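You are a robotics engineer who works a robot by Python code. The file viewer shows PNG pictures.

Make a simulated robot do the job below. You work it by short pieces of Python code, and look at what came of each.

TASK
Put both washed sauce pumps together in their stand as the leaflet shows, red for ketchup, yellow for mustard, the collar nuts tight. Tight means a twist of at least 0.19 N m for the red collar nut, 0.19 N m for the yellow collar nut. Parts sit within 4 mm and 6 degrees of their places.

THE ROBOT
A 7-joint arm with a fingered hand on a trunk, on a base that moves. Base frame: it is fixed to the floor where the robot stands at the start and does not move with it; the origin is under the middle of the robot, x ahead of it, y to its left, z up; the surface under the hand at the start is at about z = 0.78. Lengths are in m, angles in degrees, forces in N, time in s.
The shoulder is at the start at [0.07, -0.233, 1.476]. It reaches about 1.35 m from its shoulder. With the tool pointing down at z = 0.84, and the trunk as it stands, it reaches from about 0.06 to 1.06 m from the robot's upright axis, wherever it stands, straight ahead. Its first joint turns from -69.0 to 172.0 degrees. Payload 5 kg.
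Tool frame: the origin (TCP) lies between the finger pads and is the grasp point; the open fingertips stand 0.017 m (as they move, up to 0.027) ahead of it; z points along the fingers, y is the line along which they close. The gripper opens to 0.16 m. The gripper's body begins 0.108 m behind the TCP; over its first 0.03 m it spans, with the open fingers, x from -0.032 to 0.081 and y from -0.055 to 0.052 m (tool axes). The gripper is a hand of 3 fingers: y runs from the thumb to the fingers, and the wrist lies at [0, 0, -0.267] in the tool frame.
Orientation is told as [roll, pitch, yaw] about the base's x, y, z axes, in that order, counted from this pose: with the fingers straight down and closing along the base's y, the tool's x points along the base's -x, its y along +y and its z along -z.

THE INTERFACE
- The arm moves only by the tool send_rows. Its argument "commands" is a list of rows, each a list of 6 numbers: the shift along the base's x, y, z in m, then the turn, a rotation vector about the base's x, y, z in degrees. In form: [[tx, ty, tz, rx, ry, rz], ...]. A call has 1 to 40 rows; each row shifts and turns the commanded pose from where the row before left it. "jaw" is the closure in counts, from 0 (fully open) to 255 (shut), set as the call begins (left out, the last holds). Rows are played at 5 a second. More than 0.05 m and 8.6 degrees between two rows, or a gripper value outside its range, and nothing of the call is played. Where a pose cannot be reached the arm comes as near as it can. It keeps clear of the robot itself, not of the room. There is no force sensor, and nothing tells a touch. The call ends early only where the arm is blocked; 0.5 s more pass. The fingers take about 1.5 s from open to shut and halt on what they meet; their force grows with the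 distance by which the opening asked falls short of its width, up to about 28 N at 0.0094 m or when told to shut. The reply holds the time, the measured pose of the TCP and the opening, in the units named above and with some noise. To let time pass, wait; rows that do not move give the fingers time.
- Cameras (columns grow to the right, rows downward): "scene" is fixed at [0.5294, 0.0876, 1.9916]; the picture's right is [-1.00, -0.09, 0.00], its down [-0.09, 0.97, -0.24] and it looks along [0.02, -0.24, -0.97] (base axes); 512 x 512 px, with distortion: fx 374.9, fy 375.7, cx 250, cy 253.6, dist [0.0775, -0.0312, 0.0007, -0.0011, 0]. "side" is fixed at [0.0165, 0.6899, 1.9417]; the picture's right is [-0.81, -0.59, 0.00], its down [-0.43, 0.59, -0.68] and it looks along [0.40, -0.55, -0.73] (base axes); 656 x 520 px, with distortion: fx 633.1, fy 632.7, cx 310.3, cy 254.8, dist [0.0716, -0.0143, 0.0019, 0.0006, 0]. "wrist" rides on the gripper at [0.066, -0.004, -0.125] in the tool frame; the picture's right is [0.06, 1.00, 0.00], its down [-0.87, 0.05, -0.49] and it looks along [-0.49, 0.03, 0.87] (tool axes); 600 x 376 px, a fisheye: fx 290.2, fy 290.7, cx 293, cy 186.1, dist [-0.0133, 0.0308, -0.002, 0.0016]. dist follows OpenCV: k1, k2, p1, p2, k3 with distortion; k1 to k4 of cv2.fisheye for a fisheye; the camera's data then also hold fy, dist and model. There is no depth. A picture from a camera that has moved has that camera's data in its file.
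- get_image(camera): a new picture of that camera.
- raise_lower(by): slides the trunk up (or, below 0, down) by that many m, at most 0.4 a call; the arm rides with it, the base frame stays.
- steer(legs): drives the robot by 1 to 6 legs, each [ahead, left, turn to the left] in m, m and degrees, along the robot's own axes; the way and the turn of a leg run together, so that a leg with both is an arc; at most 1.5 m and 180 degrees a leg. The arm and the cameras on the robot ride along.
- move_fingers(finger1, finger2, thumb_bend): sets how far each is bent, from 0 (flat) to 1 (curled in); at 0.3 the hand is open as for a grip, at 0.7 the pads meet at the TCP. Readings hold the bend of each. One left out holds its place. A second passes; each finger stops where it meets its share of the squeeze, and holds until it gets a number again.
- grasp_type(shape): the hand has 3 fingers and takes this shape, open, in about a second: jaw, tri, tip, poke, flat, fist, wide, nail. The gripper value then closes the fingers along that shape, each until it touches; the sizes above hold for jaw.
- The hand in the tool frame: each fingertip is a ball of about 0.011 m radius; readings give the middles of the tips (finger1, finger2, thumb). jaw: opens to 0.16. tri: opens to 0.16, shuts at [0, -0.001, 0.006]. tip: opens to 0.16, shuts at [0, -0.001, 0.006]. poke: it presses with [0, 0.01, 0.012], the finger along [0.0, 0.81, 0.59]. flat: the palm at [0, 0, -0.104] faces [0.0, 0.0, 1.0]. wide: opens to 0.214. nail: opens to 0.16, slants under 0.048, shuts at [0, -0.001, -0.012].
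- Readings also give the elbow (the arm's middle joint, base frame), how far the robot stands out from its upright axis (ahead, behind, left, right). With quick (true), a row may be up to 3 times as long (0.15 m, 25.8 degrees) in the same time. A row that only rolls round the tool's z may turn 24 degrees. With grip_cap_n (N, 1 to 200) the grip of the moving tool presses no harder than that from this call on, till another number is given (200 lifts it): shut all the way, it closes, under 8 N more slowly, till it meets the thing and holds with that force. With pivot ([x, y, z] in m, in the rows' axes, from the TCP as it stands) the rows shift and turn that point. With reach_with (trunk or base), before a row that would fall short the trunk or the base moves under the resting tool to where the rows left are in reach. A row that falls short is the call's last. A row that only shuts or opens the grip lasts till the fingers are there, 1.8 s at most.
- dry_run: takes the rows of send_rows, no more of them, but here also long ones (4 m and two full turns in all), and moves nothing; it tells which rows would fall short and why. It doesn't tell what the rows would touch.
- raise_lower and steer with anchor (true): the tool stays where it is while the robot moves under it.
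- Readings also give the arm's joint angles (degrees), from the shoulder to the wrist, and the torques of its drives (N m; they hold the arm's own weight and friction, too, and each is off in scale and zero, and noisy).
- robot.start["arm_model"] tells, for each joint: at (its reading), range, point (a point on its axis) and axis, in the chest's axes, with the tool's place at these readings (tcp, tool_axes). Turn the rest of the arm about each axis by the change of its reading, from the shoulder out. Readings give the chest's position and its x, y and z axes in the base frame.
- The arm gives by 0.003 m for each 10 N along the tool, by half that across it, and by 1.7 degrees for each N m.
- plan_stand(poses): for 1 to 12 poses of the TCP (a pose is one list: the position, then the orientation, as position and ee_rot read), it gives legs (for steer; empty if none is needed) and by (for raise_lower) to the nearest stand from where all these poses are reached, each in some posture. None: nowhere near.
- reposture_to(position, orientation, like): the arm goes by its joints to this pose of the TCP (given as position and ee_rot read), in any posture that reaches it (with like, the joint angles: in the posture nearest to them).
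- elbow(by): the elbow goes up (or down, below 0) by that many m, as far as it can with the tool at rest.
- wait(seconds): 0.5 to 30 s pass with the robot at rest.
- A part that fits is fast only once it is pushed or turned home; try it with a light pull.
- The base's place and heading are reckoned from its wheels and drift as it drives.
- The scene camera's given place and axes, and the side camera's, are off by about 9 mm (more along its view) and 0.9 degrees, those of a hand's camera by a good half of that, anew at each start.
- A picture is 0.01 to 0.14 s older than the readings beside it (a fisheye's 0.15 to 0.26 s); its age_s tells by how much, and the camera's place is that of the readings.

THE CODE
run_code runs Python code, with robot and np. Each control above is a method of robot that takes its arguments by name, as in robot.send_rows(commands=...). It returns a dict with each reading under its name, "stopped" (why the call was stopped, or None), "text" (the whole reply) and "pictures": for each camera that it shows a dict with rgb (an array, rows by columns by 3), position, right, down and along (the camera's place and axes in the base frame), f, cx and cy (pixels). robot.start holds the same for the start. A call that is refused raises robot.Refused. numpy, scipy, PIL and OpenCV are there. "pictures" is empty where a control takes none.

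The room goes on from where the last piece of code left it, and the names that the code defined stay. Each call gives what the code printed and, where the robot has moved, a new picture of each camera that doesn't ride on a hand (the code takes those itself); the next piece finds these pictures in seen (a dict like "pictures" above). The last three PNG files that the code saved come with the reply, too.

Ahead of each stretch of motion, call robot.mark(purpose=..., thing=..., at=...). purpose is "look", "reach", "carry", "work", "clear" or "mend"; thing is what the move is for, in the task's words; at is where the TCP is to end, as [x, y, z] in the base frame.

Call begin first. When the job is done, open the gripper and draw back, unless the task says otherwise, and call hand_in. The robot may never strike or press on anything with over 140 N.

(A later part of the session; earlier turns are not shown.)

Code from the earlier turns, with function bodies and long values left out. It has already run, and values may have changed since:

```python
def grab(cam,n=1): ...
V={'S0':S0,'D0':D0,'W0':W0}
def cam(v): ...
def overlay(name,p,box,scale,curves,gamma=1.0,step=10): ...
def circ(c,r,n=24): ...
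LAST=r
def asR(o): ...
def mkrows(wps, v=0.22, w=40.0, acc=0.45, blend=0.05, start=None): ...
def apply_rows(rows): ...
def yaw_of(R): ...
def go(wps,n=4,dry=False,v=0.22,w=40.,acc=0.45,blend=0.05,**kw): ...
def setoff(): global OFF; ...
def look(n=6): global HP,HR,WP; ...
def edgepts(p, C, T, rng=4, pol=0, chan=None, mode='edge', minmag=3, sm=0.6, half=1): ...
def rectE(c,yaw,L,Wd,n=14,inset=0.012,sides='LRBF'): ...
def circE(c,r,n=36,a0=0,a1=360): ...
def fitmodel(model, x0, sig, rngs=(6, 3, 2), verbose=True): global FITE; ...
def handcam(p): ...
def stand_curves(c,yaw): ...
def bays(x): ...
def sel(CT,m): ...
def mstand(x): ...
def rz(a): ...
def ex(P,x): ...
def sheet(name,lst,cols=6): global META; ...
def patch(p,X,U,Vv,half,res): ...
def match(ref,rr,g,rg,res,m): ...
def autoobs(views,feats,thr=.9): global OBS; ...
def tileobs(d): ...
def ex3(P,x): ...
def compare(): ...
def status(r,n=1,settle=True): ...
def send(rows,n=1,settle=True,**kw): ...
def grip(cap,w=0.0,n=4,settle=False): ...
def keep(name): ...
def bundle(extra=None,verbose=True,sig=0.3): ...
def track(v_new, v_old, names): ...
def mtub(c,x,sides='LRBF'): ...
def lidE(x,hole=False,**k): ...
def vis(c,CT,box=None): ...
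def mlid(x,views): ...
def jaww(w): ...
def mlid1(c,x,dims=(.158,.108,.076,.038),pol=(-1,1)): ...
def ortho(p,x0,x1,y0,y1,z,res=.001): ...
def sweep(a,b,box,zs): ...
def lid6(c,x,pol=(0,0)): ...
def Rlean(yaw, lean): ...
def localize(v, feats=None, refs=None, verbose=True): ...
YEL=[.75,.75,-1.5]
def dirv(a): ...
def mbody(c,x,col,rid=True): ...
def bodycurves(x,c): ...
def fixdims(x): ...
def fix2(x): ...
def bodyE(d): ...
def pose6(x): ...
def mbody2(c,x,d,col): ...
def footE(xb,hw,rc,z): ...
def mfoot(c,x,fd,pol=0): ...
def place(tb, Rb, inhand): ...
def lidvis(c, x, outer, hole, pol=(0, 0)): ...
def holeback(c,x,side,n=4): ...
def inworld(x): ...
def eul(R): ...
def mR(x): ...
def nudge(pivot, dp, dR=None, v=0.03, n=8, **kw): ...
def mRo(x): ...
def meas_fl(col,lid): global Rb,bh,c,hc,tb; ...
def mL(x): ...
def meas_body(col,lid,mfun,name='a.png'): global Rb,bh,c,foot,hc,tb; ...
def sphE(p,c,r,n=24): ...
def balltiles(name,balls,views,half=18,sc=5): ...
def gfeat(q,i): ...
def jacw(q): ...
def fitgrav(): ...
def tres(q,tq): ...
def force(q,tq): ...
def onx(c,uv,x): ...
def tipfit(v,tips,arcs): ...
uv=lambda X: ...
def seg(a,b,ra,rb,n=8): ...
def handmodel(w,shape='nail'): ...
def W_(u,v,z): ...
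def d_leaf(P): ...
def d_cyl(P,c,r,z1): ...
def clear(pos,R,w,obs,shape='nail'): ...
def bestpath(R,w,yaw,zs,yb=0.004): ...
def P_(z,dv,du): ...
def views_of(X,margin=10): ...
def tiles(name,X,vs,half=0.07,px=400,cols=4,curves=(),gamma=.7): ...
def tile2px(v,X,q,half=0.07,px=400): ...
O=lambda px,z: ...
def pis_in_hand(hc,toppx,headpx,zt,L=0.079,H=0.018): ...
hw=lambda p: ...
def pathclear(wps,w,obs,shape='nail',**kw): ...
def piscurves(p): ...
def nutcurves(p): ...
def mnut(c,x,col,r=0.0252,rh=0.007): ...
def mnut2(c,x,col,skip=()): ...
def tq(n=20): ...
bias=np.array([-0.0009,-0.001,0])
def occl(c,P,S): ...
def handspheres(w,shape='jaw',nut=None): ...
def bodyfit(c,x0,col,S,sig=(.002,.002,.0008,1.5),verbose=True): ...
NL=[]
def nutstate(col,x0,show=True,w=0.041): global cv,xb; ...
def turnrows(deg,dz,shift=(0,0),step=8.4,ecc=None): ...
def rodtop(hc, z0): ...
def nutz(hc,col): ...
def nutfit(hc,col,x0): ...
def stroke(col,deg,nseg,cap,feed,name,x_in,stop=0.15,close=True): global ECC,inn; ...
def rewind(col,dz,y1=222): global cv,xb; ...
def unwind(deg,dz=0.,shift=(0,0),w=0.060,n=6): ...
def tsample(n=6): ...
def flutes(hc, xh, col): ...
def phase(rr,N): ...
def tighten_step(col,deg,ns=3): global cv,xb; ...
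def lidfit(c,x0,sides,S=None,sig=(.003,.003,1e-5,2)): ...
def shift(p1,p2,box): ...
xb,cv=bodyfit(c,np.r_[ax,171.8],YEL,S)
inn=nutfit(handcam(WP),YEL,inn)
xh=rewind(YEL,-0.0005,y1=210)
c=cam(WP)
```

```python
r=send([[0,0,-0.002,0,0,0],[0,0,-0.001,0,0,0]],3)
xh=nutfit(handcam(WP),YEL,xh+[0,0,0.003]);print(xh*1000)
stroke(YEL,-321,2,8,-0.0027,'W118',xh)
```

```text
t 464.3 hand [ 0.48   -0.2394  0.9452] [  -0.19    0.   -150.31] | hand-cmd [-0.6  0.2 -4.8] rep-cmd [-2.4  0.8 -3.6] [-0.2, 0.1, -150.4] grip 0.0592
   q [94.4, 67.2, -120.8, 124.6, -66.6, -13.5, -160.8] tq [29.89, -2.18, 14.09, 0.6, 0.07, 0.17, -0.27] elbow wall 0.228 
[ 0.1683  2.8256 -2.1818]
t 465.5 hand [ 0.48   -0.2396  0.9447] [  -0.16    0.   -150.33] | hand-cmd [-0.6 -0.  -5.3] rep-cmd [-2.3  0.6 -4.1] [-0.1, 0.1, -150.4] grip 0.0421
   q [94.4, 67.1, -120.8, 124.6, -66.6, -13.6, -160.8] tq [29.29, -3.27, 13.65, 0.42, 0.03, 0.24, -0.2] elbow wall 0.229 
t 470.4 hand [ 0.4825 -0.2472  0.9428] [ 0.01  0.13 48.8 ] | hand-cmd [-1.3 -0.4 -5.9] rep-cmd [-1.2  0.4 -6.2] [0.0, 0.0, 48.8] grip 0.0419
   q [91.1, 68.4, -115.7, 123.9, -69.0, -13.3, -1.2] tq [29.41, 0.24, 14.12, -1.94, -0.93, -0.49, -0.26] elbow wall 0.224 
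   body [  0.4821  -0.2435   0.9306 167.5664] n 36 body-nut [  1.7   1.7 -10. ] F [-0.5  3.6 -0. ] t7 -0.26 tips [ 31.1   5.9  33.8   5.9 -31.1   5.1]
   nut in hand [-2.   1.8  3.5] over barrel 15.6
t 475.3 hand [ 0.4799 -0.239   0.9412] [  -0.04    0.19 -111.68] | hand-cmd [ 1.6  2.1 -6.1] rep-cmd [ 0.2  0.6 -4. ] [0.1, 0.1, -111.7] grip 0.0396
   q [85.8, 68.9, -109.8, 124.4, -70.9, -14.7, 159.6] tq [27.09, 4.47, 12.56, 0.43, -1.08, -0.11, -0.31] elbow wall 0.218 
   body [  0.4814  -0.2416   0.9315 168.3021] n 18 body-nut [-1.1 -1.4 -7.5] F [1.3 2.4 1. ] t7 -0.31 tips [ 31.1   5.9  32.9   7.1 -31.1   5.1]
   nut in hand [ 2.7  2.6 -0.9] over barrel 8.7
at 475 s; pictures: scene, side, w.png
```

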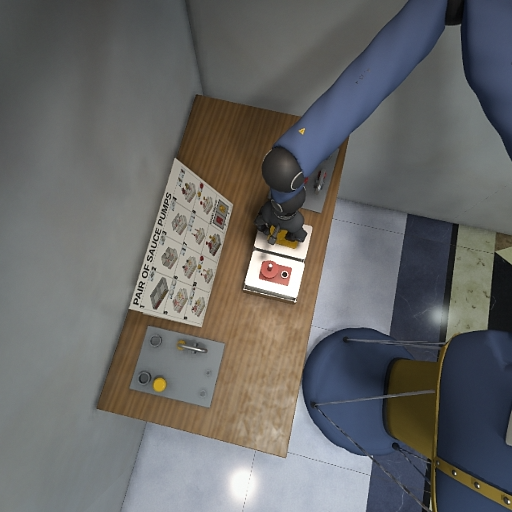

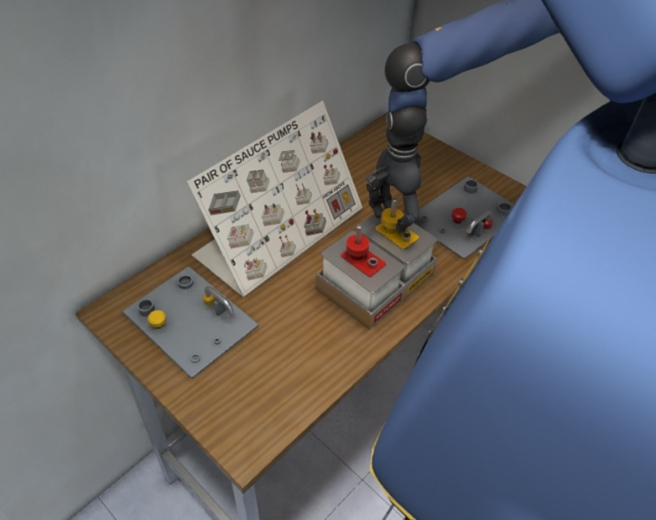

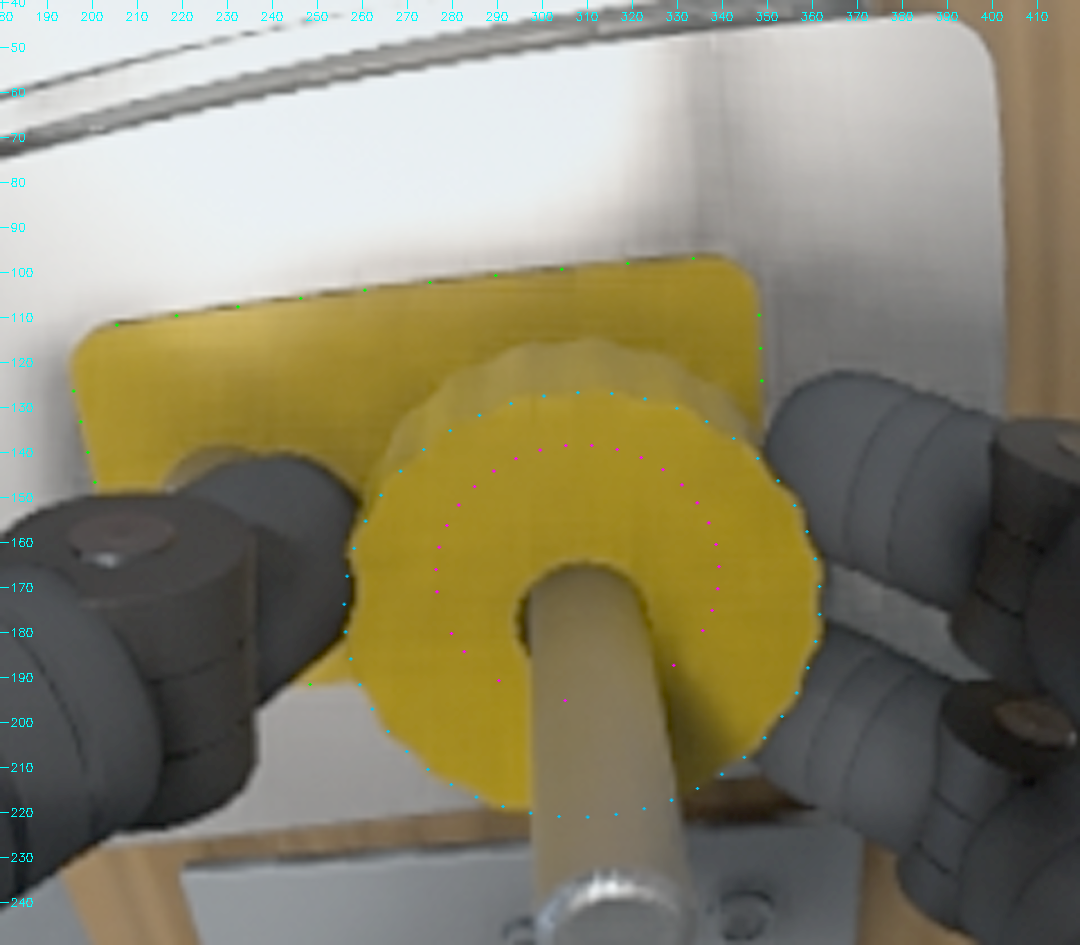

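```python
inn=nutfit(handcam(WP),YEL,np.array([0.0027,0.0026,-0.001]))
xh=rewind(YEL,0.0005,y1=210)
keep('W119')
c=cam(WP);overlay('w.png',c,(180,40,420,250),4.5,cv+[circ(hw(xh),0.0252,48)],0.6)
```

```text
t 480.9 hand [ 0.4784 -0.2411  0.9401] [  -0.11    0.12 -150.67] | hand-cmd [ 0.1  0.  -7.7] rep-cmd [-2.   1.3 -6.5] [-0.1, 0.0, -150.7] grip 0.0589
   q [94.7, 67.3, -121.5, 124.5, -66.2, -13.8, -160.8] tq [29.99, -2.02, 13.26, 0.85, -0.07, 0.19, -0.25] elbow wall 0.225 
   nut in hand [-1.9  2.6 -0.4] over barrel 8.5 body [  0.4815  -0.2421   0.9312 168.2362]
at 481 s; pictures: scene, side, w.png
```

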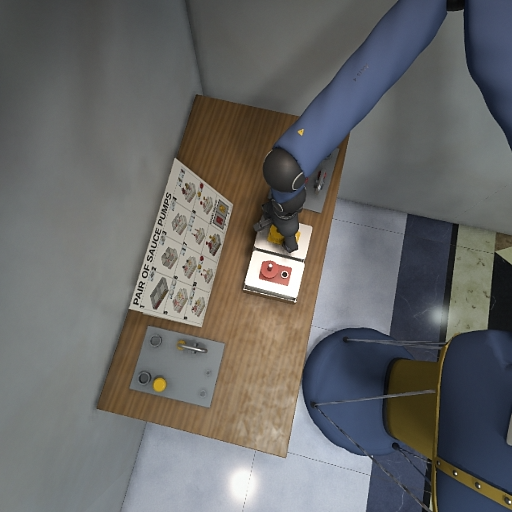

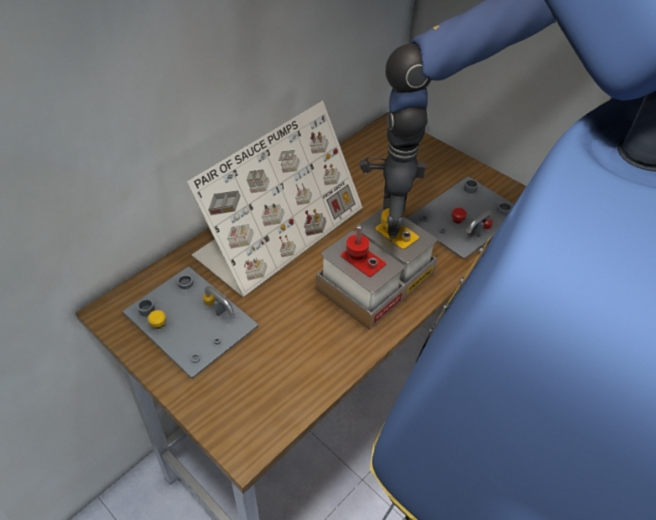

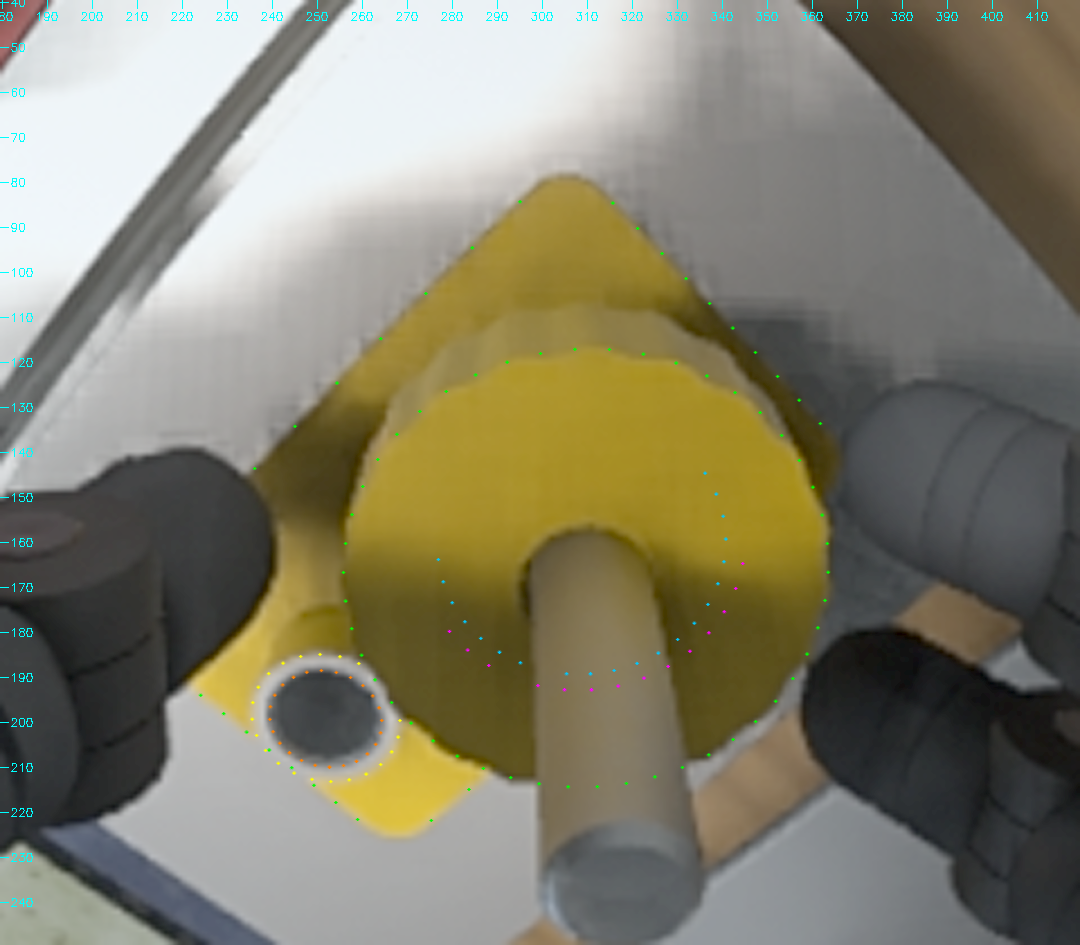

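```python
r=send([[0.0012,0.0003,0.0015,0,0,0]],3,jaw=255,grip_cap_n=14)
xh=nutfit(handcam(WP),YEL,np.array([-0.001,0.0022,-0.002]));print(xh*1000)
inn=xh;ECC=np.array([0,0.0028,0])
T0=tsample(3)
r=send(turnrows(-90,-0.0004,shift=(0.0005,0.001)),4)
d,F=nutstate(YEL,xb);T=tsample(2)
xh=nutfit(handcam(WP),YEL,inn);print('   nut in hand',(xh*1000).round(1),'over barrel %.1f'%((hw(xh)-xb[:3])[2]*1000), phase(flutes(handcam(WP),xh,YEL),20))
keep('W120')
c=cam(WP);overlay('w.png',c,(180,40,420,250),4.5,cv+[circ(hw(xh),0.0252,48)],0.6)
```

```text
t 482.1 hand [ 0.4791 -0.2413  0.9425] [  -0.1     0.14 -150.62] | hand-cmd [-0.4 -0.5 -6.7] rep-cmd [-1.3  0.2 -5.9] [0.1, 0.1, -150.7] grip 0.0406
   q [94.8, 67.2, -121.4, 124.6, -66.4, -13.6, -160.6] tq [29.33, -3.13, 13.6, 1.83, -0.02, 0.17, -0.25] elbow wall 0.229 
[-0.3346  2.6653 -3.3321]
t7 [-0.3  -0.28 -0.23] mean -0.270
t 486.9 hand [ 0.4833 -0.2419  0.9412] [ -0.07  -0.12 119.48] | hand-cmd [-0.5 -1.1 -7.6] rep-cmd [-2.1  0.9 -5.7] [0.0, -0.2, 119.5] grip 0.0402
   q [92.1, 67.4, -118.0, 123.9, -67.6, -13.6, -71.3] tq [30.22, 0.11, 13.08, 0.7, -0.79, 0.06, -0.31] elbow wall 0.228 
   body [  0.4822  -0.2436   0.9313 167.6161] n 16 body-nut [ 1.  -0.1 -6.6] F [ 1.   1.6 -1.7] t7 -0.31 tips [ 31.3   6.4  30.    5.9 -31.2   5.2]
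t7 [-0.27 -0.45] mean -0.360
   nut in hand [-0.3  2.1 -2.3] over barrel 7.6 (np.float64(0.25654714503607673), np.float64(3.3390399416076635))
at 488 s; pictures: scene, side, w.png
```

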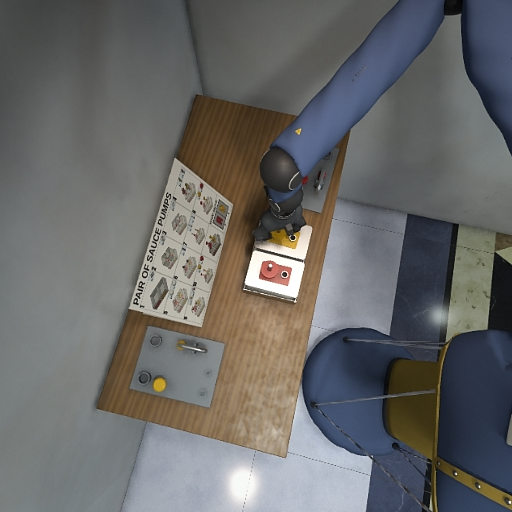

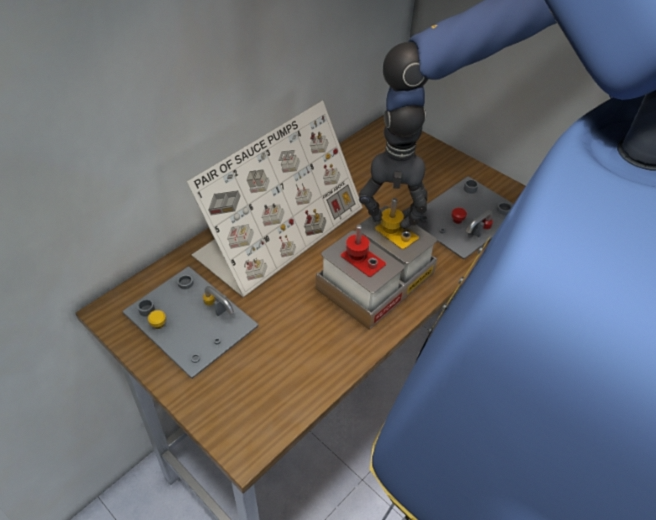

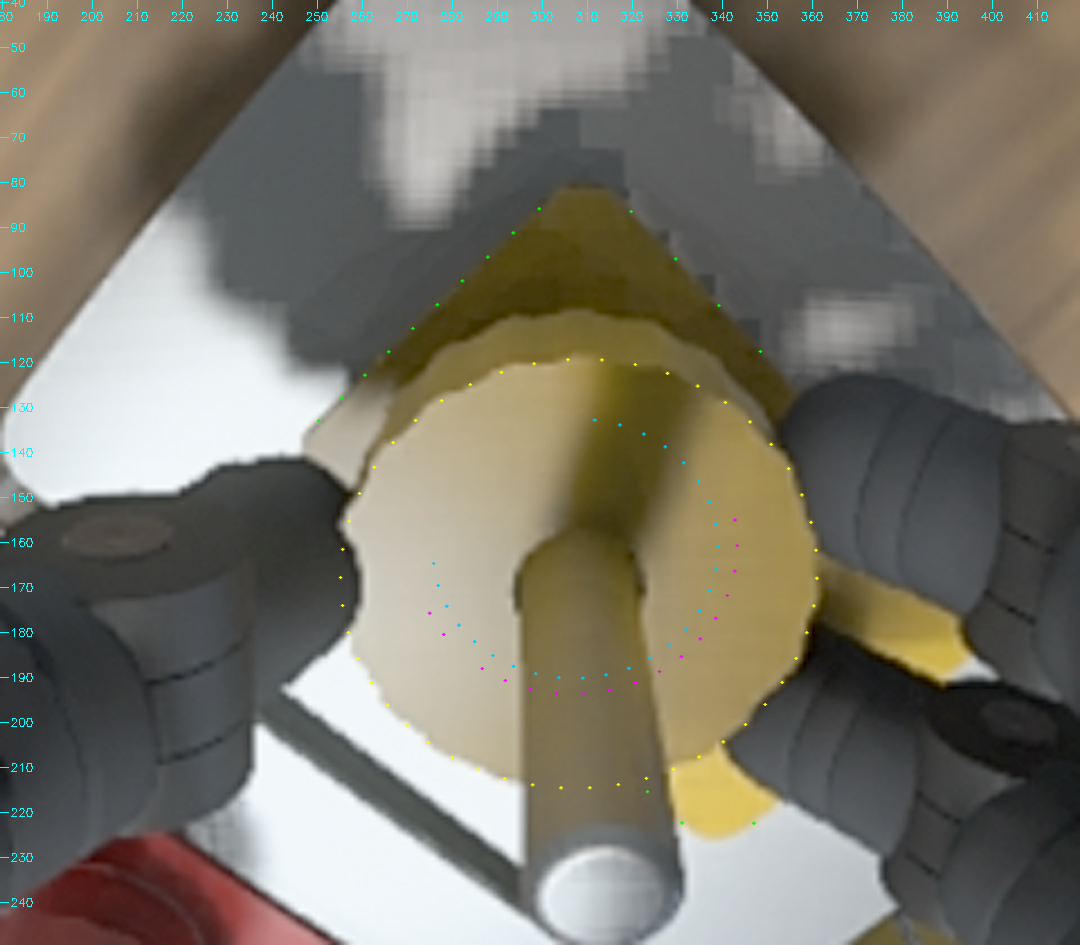

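```python
inn=xh
def tstep(deg,shift=(0,0),ns=2,dz=None):
    global xb,cv,xh
    r=send(turnrows(deg,(0.003*deg/360) if dz is None else dz,shift=shift,step=8.4),4)
    T=[LAST['joint torques'][6]]+[robot.wait(seconds=0.5)['joint torques'][6] for i in range(ns-1)]
    c=cam(WP);hc=handcam(WP);xh=nutfit(hc,YEL,inn);A,ph=phase(flutes(hc,xh,YEL),20)
    S=handspheres(0.04,'jaw',hw(xh));xb,cv=bodyfit(c,xb,YEL,S,verbose=False)
    print('   twist %.3f'%(np.mean(T)+0.31),np.round(T,2),'nut',(xh*1000).round(1),'phase %.1f (%.2f)'%(ph,A),'body',xb.round(4),'over %.1f'%((hw(xh)-xb[:3])[2]*1000))
    return np.mean(T)+0.31
for k in range(4):
    tw=tstep(-25)
    if abs(tw)>0.13: break
keep('W121')
c=cam(WP);overlay('w.png',c,(180,40,420,250),4.5,cv+[circ(hw(xh),0.0252,48)],0.6)
```

```text
t 489.3 hand [ 0.4836 -0.2434  0.9416] [-0.05  0.02 94.72] | hand-cmd [-0.6 -1.4 -7.1] rep-cmd [-1.2  0.6 -4.3] [0.1, -0.1, 94.7] grip 0.0402
   q [92.6, 67.6, -118.2, 124.0, -67.8, -13.4, -46.5] tq [28.9, -0.07, 13.48, -0.54, -1.25, -0.08, -0.29] elbow wall 0.229 
   twist 0.115 [-0.29 -0.1 ] nut [-0.   1.9 -2.3] phase 4.5 (0.25) body [  0.4817  -0.2442   0.9313 167.8867] over 8.0
t 491.4 hand [ 0.4828 -0.2442  0.9416] [-0.07  0.25 70.31] | hand-cmd [-1.2 -1.  -6.8] rep-cmd [-0.9 -0.3 -5.9] [0.1, 0.1, 70.2] grip 0.0405
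   q [90.9, 68.0, -116.0, 123.9, -68.8, -13.8, -22.3] tq [29.34, 0.67, 12.76, 0.21, -0.72, 0.22, 0.11] elbow wall 0.224 
   twist 0.420 [0.11 0.11] nut [ 1.5  2.3 -2.7] phase 10.5 (0.29) body [  0.4811  -0.2432   0.9317 167.2751] over 7.2
at 492 s; pictures: scene, side, w.png
```

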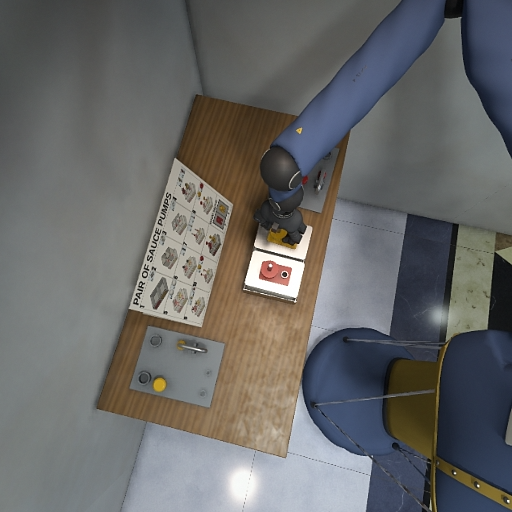

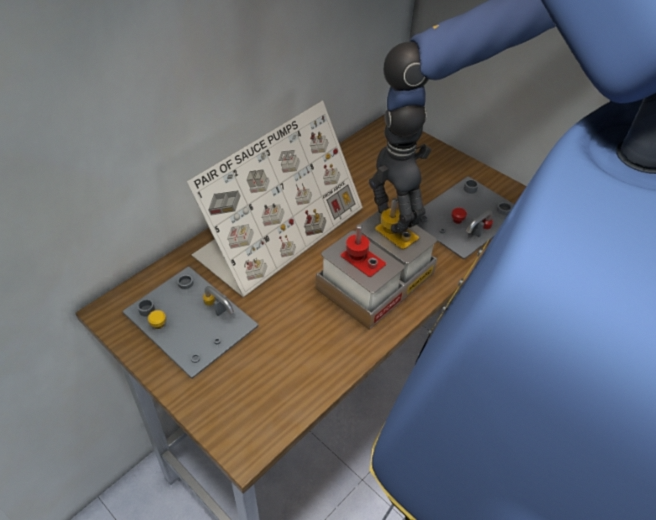

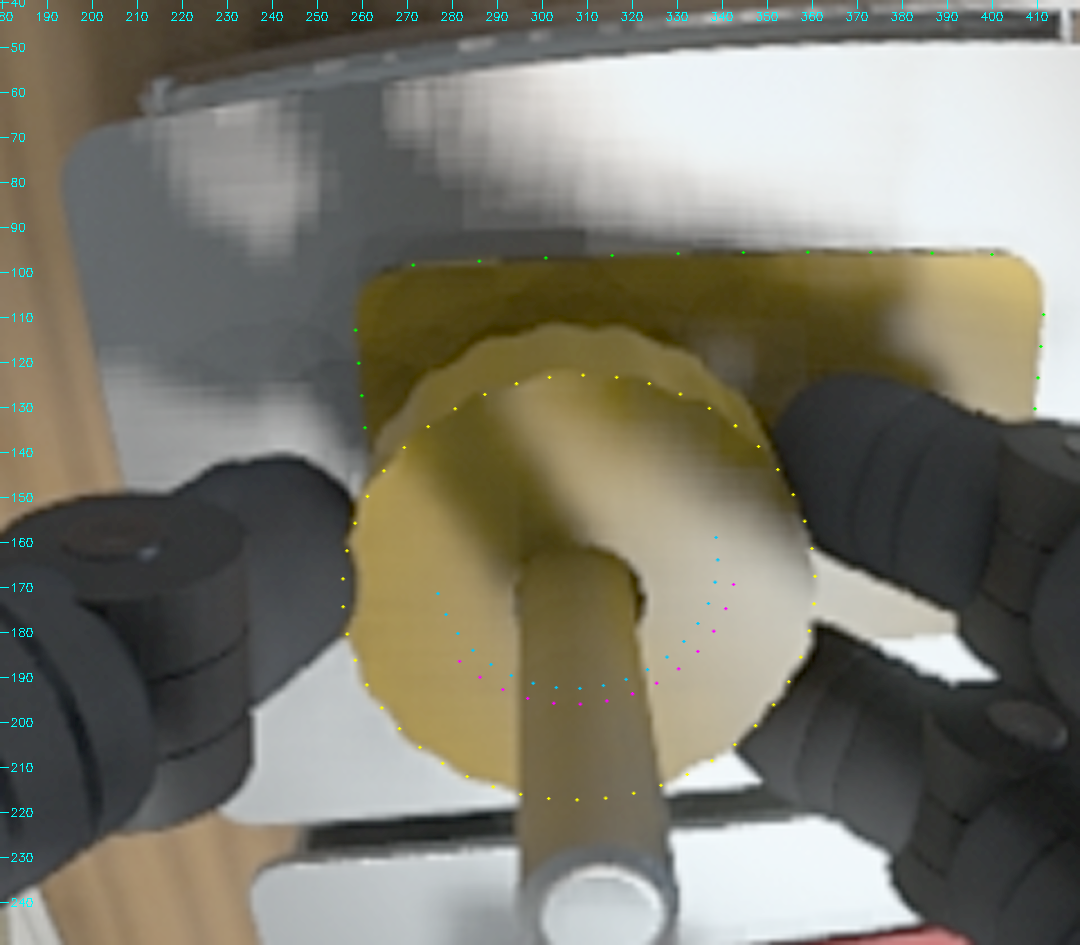

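```python
T=tsample(3)
print([k for k in V if k[0] in 'DS'])
print(np.array(LAST['fingertips']))
```

```text
t7 [0.09 0.07 0.23] mean 0.130
['S0', 'D0', 'D1', 'S1']
[[ 0.015   0.0313  0.0064]
 [-0.0149  0.0307  0.0054]
 [ 0.0008 -0.0312  0.0052]]
at 493 s; pictures: scene, side
```

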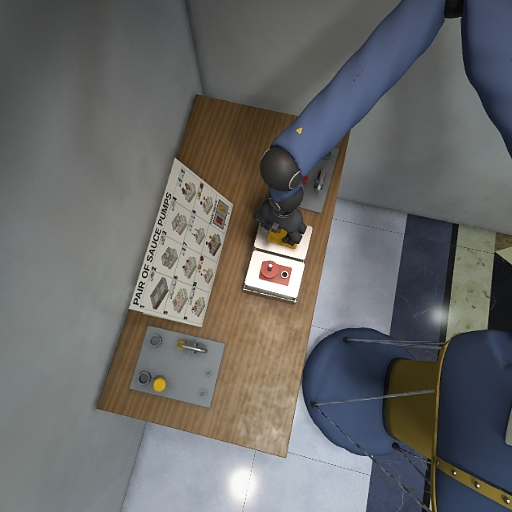

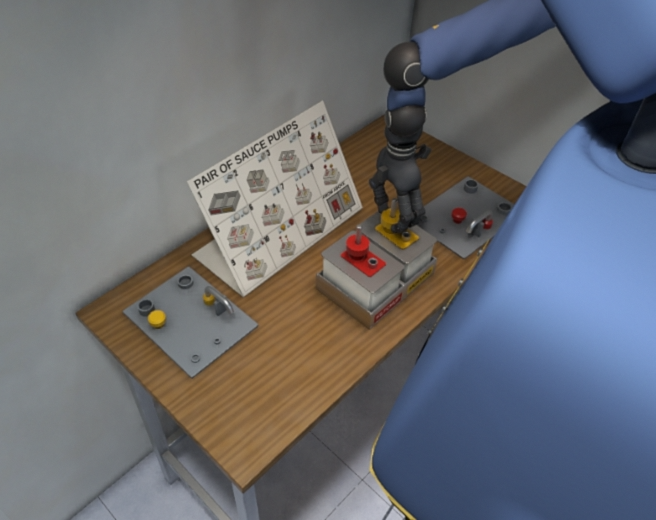

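```python
D2=grab('side',6);S2=grab('scene',6)
from PIL import Image
def pair(name,A,B,box,s):
    ims=[Image.fromarray(np.clip(p['rgb'],0,255).astype(np.uint8)).crop(box).resize(((box[2]-box[0])*s,(box[3]-box[1])*s),Image.BICUBIC) for p in (A,B)]
    W=Image.new('RGB',(ims[0].width*2,ims[0].height));W.paste(ims[0],(0,0));W.paste(ims[1],(ims[0].width,0));W.save(name)
pair('a.png',V['D1'],D2,(310,195,445,335),5)
pair('b.png',V['S1'],S2,(238,210,322,310),8)
for nm,b in [('standL',(314,268,335,295)),('standF',(360,305,395,332)),('standR',(420,255,440,285)),('ylid corner near',(396,252,412,272)),('ylid right',(420,232,440,252)),('rlid',(318,240,335,262))]:
    print(nm,shift(V['D1'],D2,b).round(2))
for nm,b in [('ylid front far',(303,220,316,234)),('ylid front near',(298,248,312,264)),('ylid back near',(248,238,258,252)),('rlid front',(290,288,304,304))]:
    print(nm,shift(V['S1'],S2,b).round(2))
```

```text
standL [ 0.05 -0.04]
standF [0. 0.]
standR [0.03 0.05]
ylid corner near [0.07 0.33]
ylid right [0.02 0.03]
rlid [ 0.05 -0.02]
ylid front far [1.53 1.4 ]
ylid front near [-0.   0.5]
ylid back near [ 0.41 -0.89]
rlid front [0.03 0.09]
at 493 s; pictures: a.png, b.png
```

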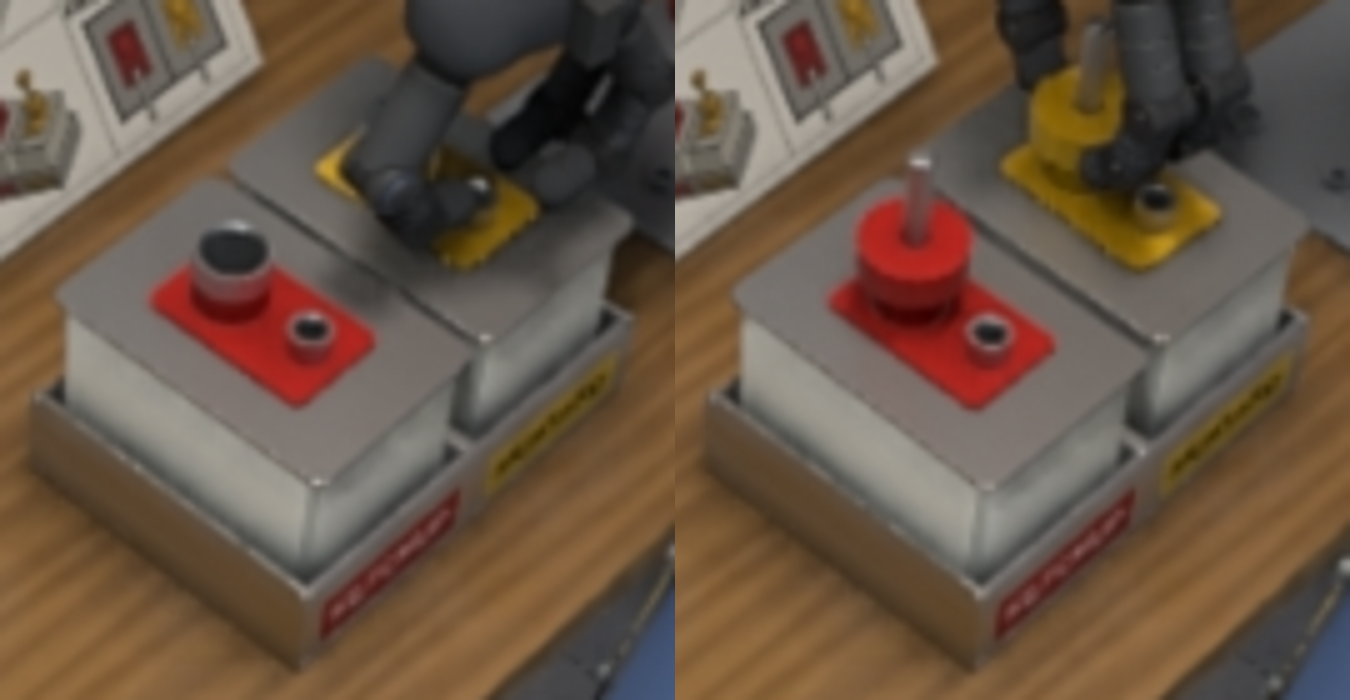

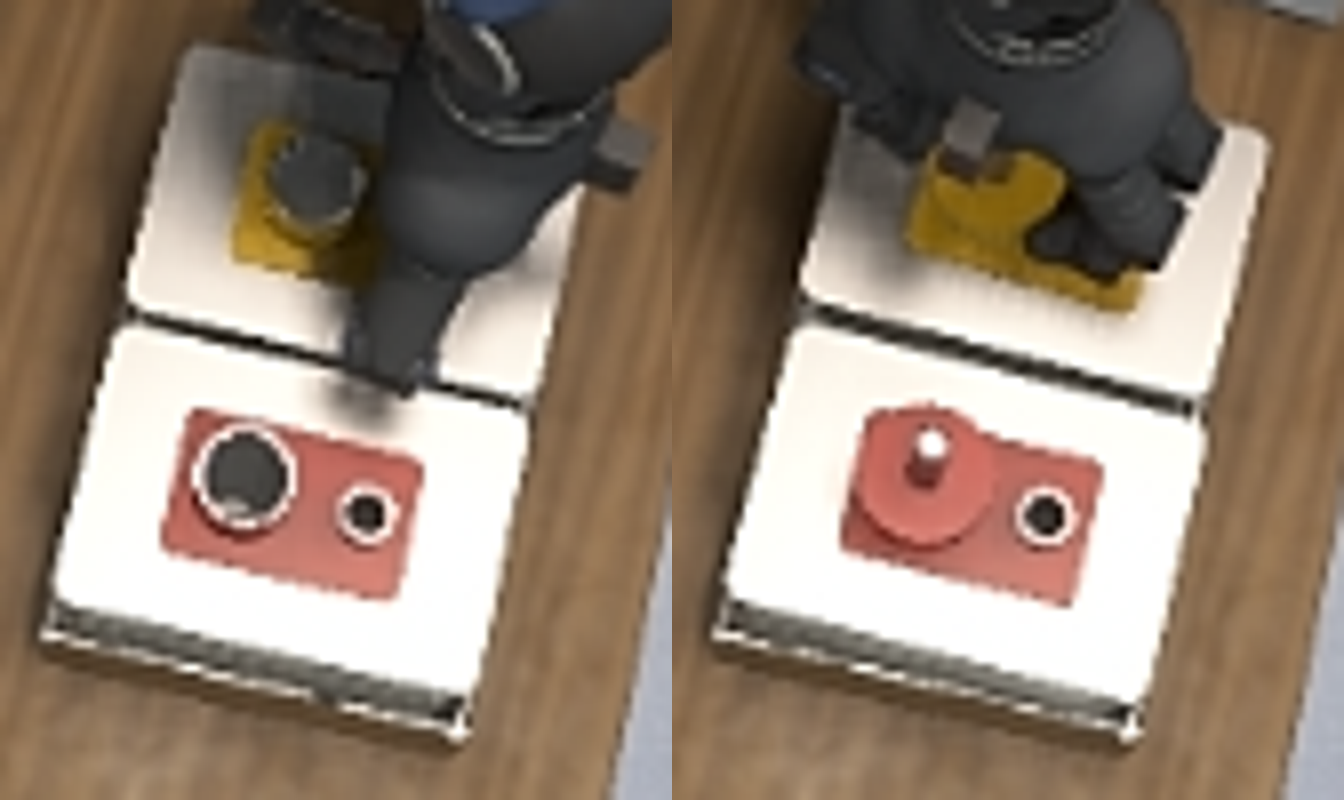

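```python
inn=xh;ECC=np.r_[(inn-bias)[:2],0]
r=send(turnrows(8,0,shift=(0.0025,0.0018),step=4),6)
T=[LAST['joint torques'][6],robot.wait(seconds=0.5)['joint torques'][6]]
c=cam(WP);hc=handcam(WP);xh=nutfit(hc,YEL,inn);A,ph=phase(flutes(hc,xh,YEL),20)
S=handspheres(0.04,'jaw',hw(xh));xb,cv=bodyfit(c,xb+[0.002,0.002,0,4],YEL,S,verbose=False)
print('   twist %.3f'%(np.mean(T)+0.31),np.round(T,2),'nut',(xh*1000).round(1),'phase %.1f (%.2f)'%(ph,A),'body',xb.round(4),'over %.1f'%((hw(xh)-xb[:3])[2]*1000))
keep('W122')
overlay('w.png',c,(180,40,420,250),4.5,cv+[circ(hw(xh),0.0252,48)],0.6)
S3=grab('scene',6);pair('b.png',V['S1'],S3,(238,210,322,310),8)
```

```text
t 495.2 hand [ 0.4858 -0.2427  0.9421] [ 0.08 -0.07 77.28] | hand-cmd [-1.2 -1.6 -6.4] rep-cmd [-1.9 -0.3 -6. ] [0.2, -0.1, 77.4] grip 0.04
   q [90.8, 67.5, -116.3, 123.5, -68.2, -13.7, -29.3] tq [29.73, 0.14, 14.21, 0.64, -0.4, 0.12, -0.41] elbow wall 0.227 
   twist -0.015 [-0.41 -0.24] nut [ 1.2  2.3 -2.6] phase 6.6 (0.28) body [  0.4838  -0.2421   0.9319 170.8092] over 7.6
at 496 s; pictures: scene, side, w.png, b.png
```

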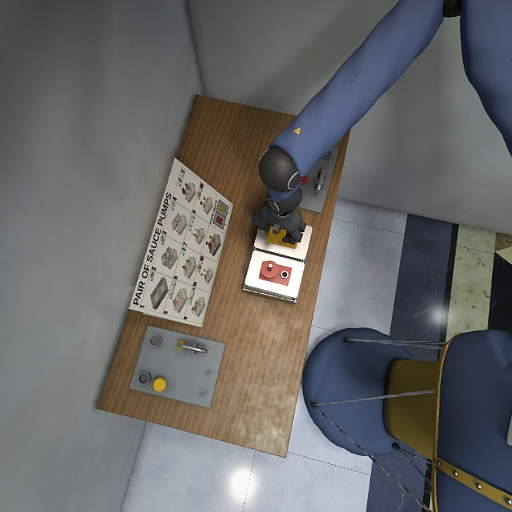

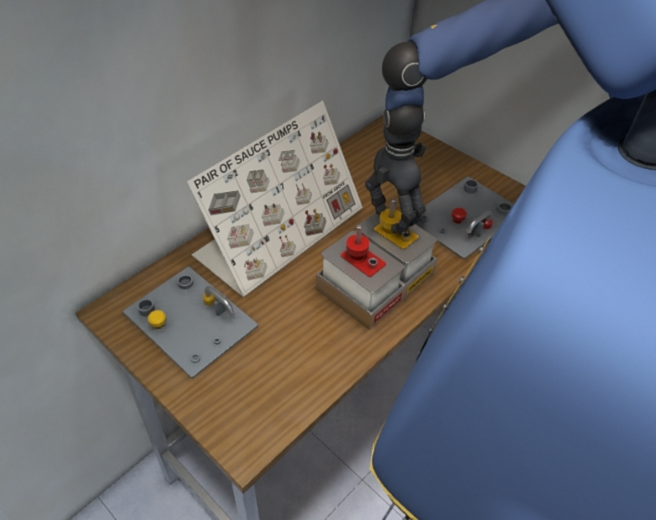

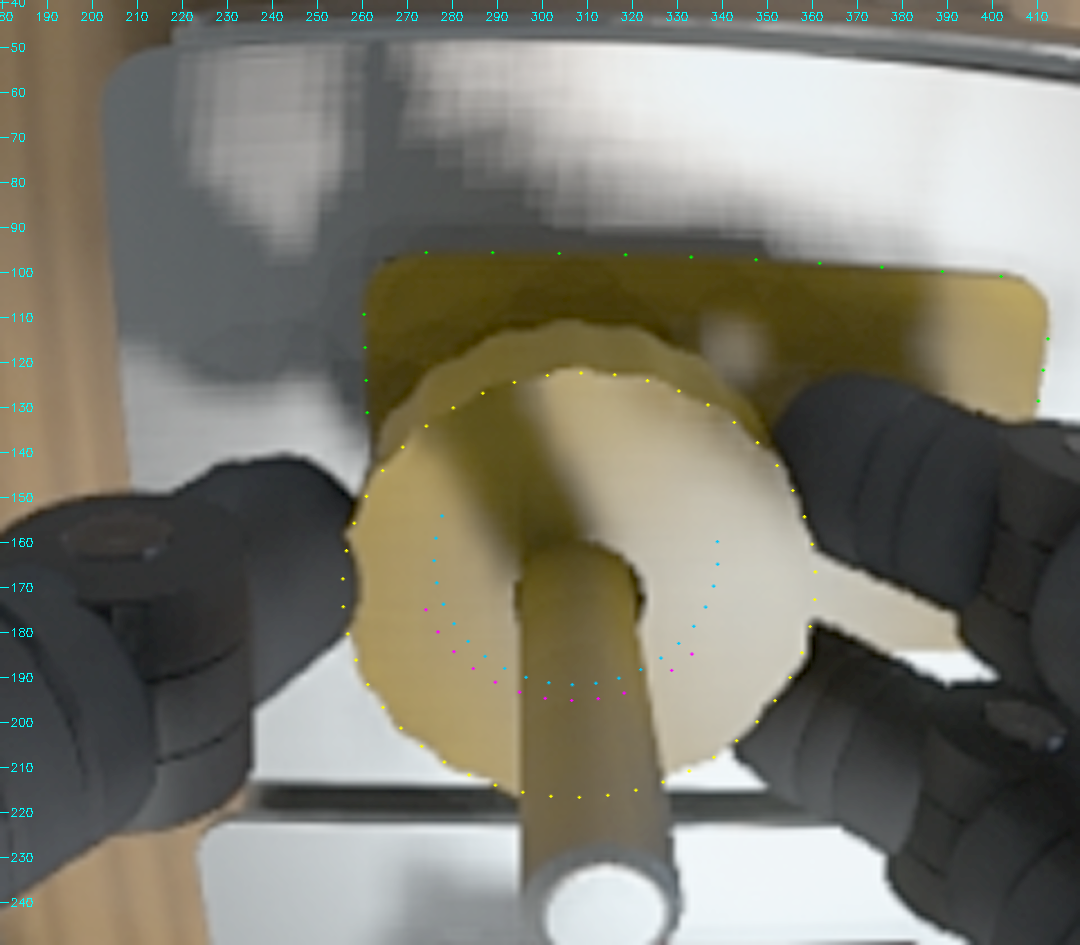

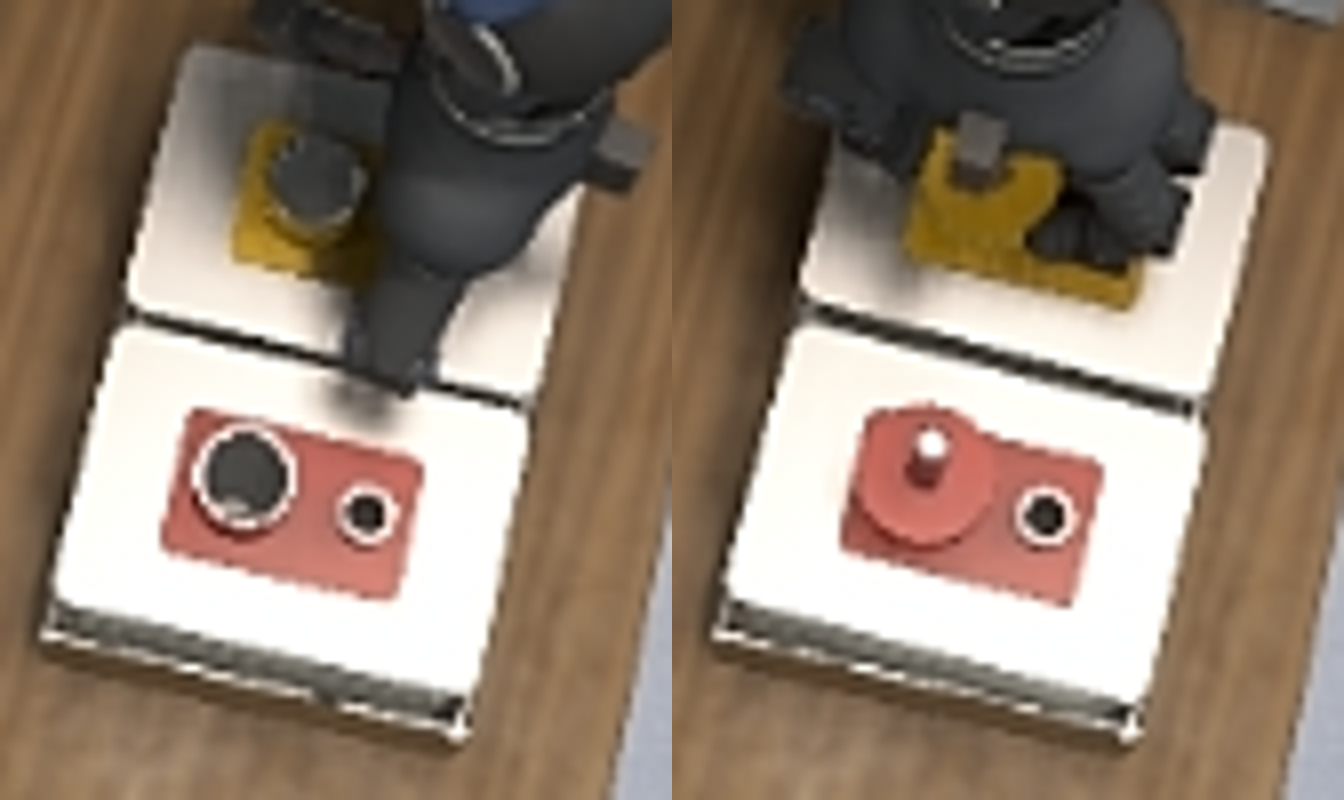

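```python
Xr=np.array([0.356,-0.45,0.82]);Xy=np.array([0.705,0.11,0.82])
print(views_of(Xr));print(views_of(Xy))
```

```text
['W36', 'W32', 'W33', 'W72', 'W31', 'W85', 'W86', 'W84', 'W87', 'W71', 'W73', 'W60', 'W59', 'W27', 'W58', 'W26', 'W56', 'W57', 'W61', 'W120', 'W55', 'W69', 'W51', 'W25', 'W68', 'W119', 'W118_1', 'W115', 'W116_0', 'W117', 'W114_1', 'W113', 'W112', 'W43', 'W77', 'W111', 'W24', 'W1', 'W23', 'W64', 'W0', 'W110', 'W76', 'W29', 'W63', 'W75', 'W62', 'W74', 'W30', 'W99_1', 'W97_2', 'W95', 'W98', 'W100', 'W96', 'W92', 'W91', 'W90', 'W28', 'W89', 'W88', 'D0', 'D1', 'W46', 'W21', 'W20', 'W22', 'S0', 'S1']
['W108', 'W107', 'W109', 'W49', 'W48', 'W50', 'W47', 'W79', 'W78', 'W80', 'W46', 'W11', 'W21', 'W20', 'W22', 'W101_0', 'W93', 'W5', 'W97_0', 'W18', 'W65', 'W35', 'W15', 'W17', 'W14', 'W34', 'W4', 'W6', 'W104', 'W97_1', 'W105', 'W106', 'W77', 'W99_0', 'W103', 'W94', 'W102', 'W101_1', 'W64', 'W19', 'W76', 'W75', 'W63', 'W62', 'W74', 'W120', 'W9', 'W70', 'W83', 'W12', 'W122', 'W10', 'W121', 'W82', 'W69', 'W8b', 'W114_0', 'W8', 'W118_0', 'W68', 'W81', 'D0', 'D1', 'W7', 'W1', 'W0', 'S0', 'S1']
at 496 s; pictures: none, as the robot has not moved
```

```python
tiles('a.png',Xy,['W108','W107','W49','W48','W47','W79','W78','W46','W11'],half=0.065,px=480,cols=3)
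tiles('b.png',Xr,['W36','W32','W72','W31','W85','W84','W71','W60','W26'],half=0.065,px=480,cols=3)
```

```text
at 496 s; pictures: a.png, b.png
```

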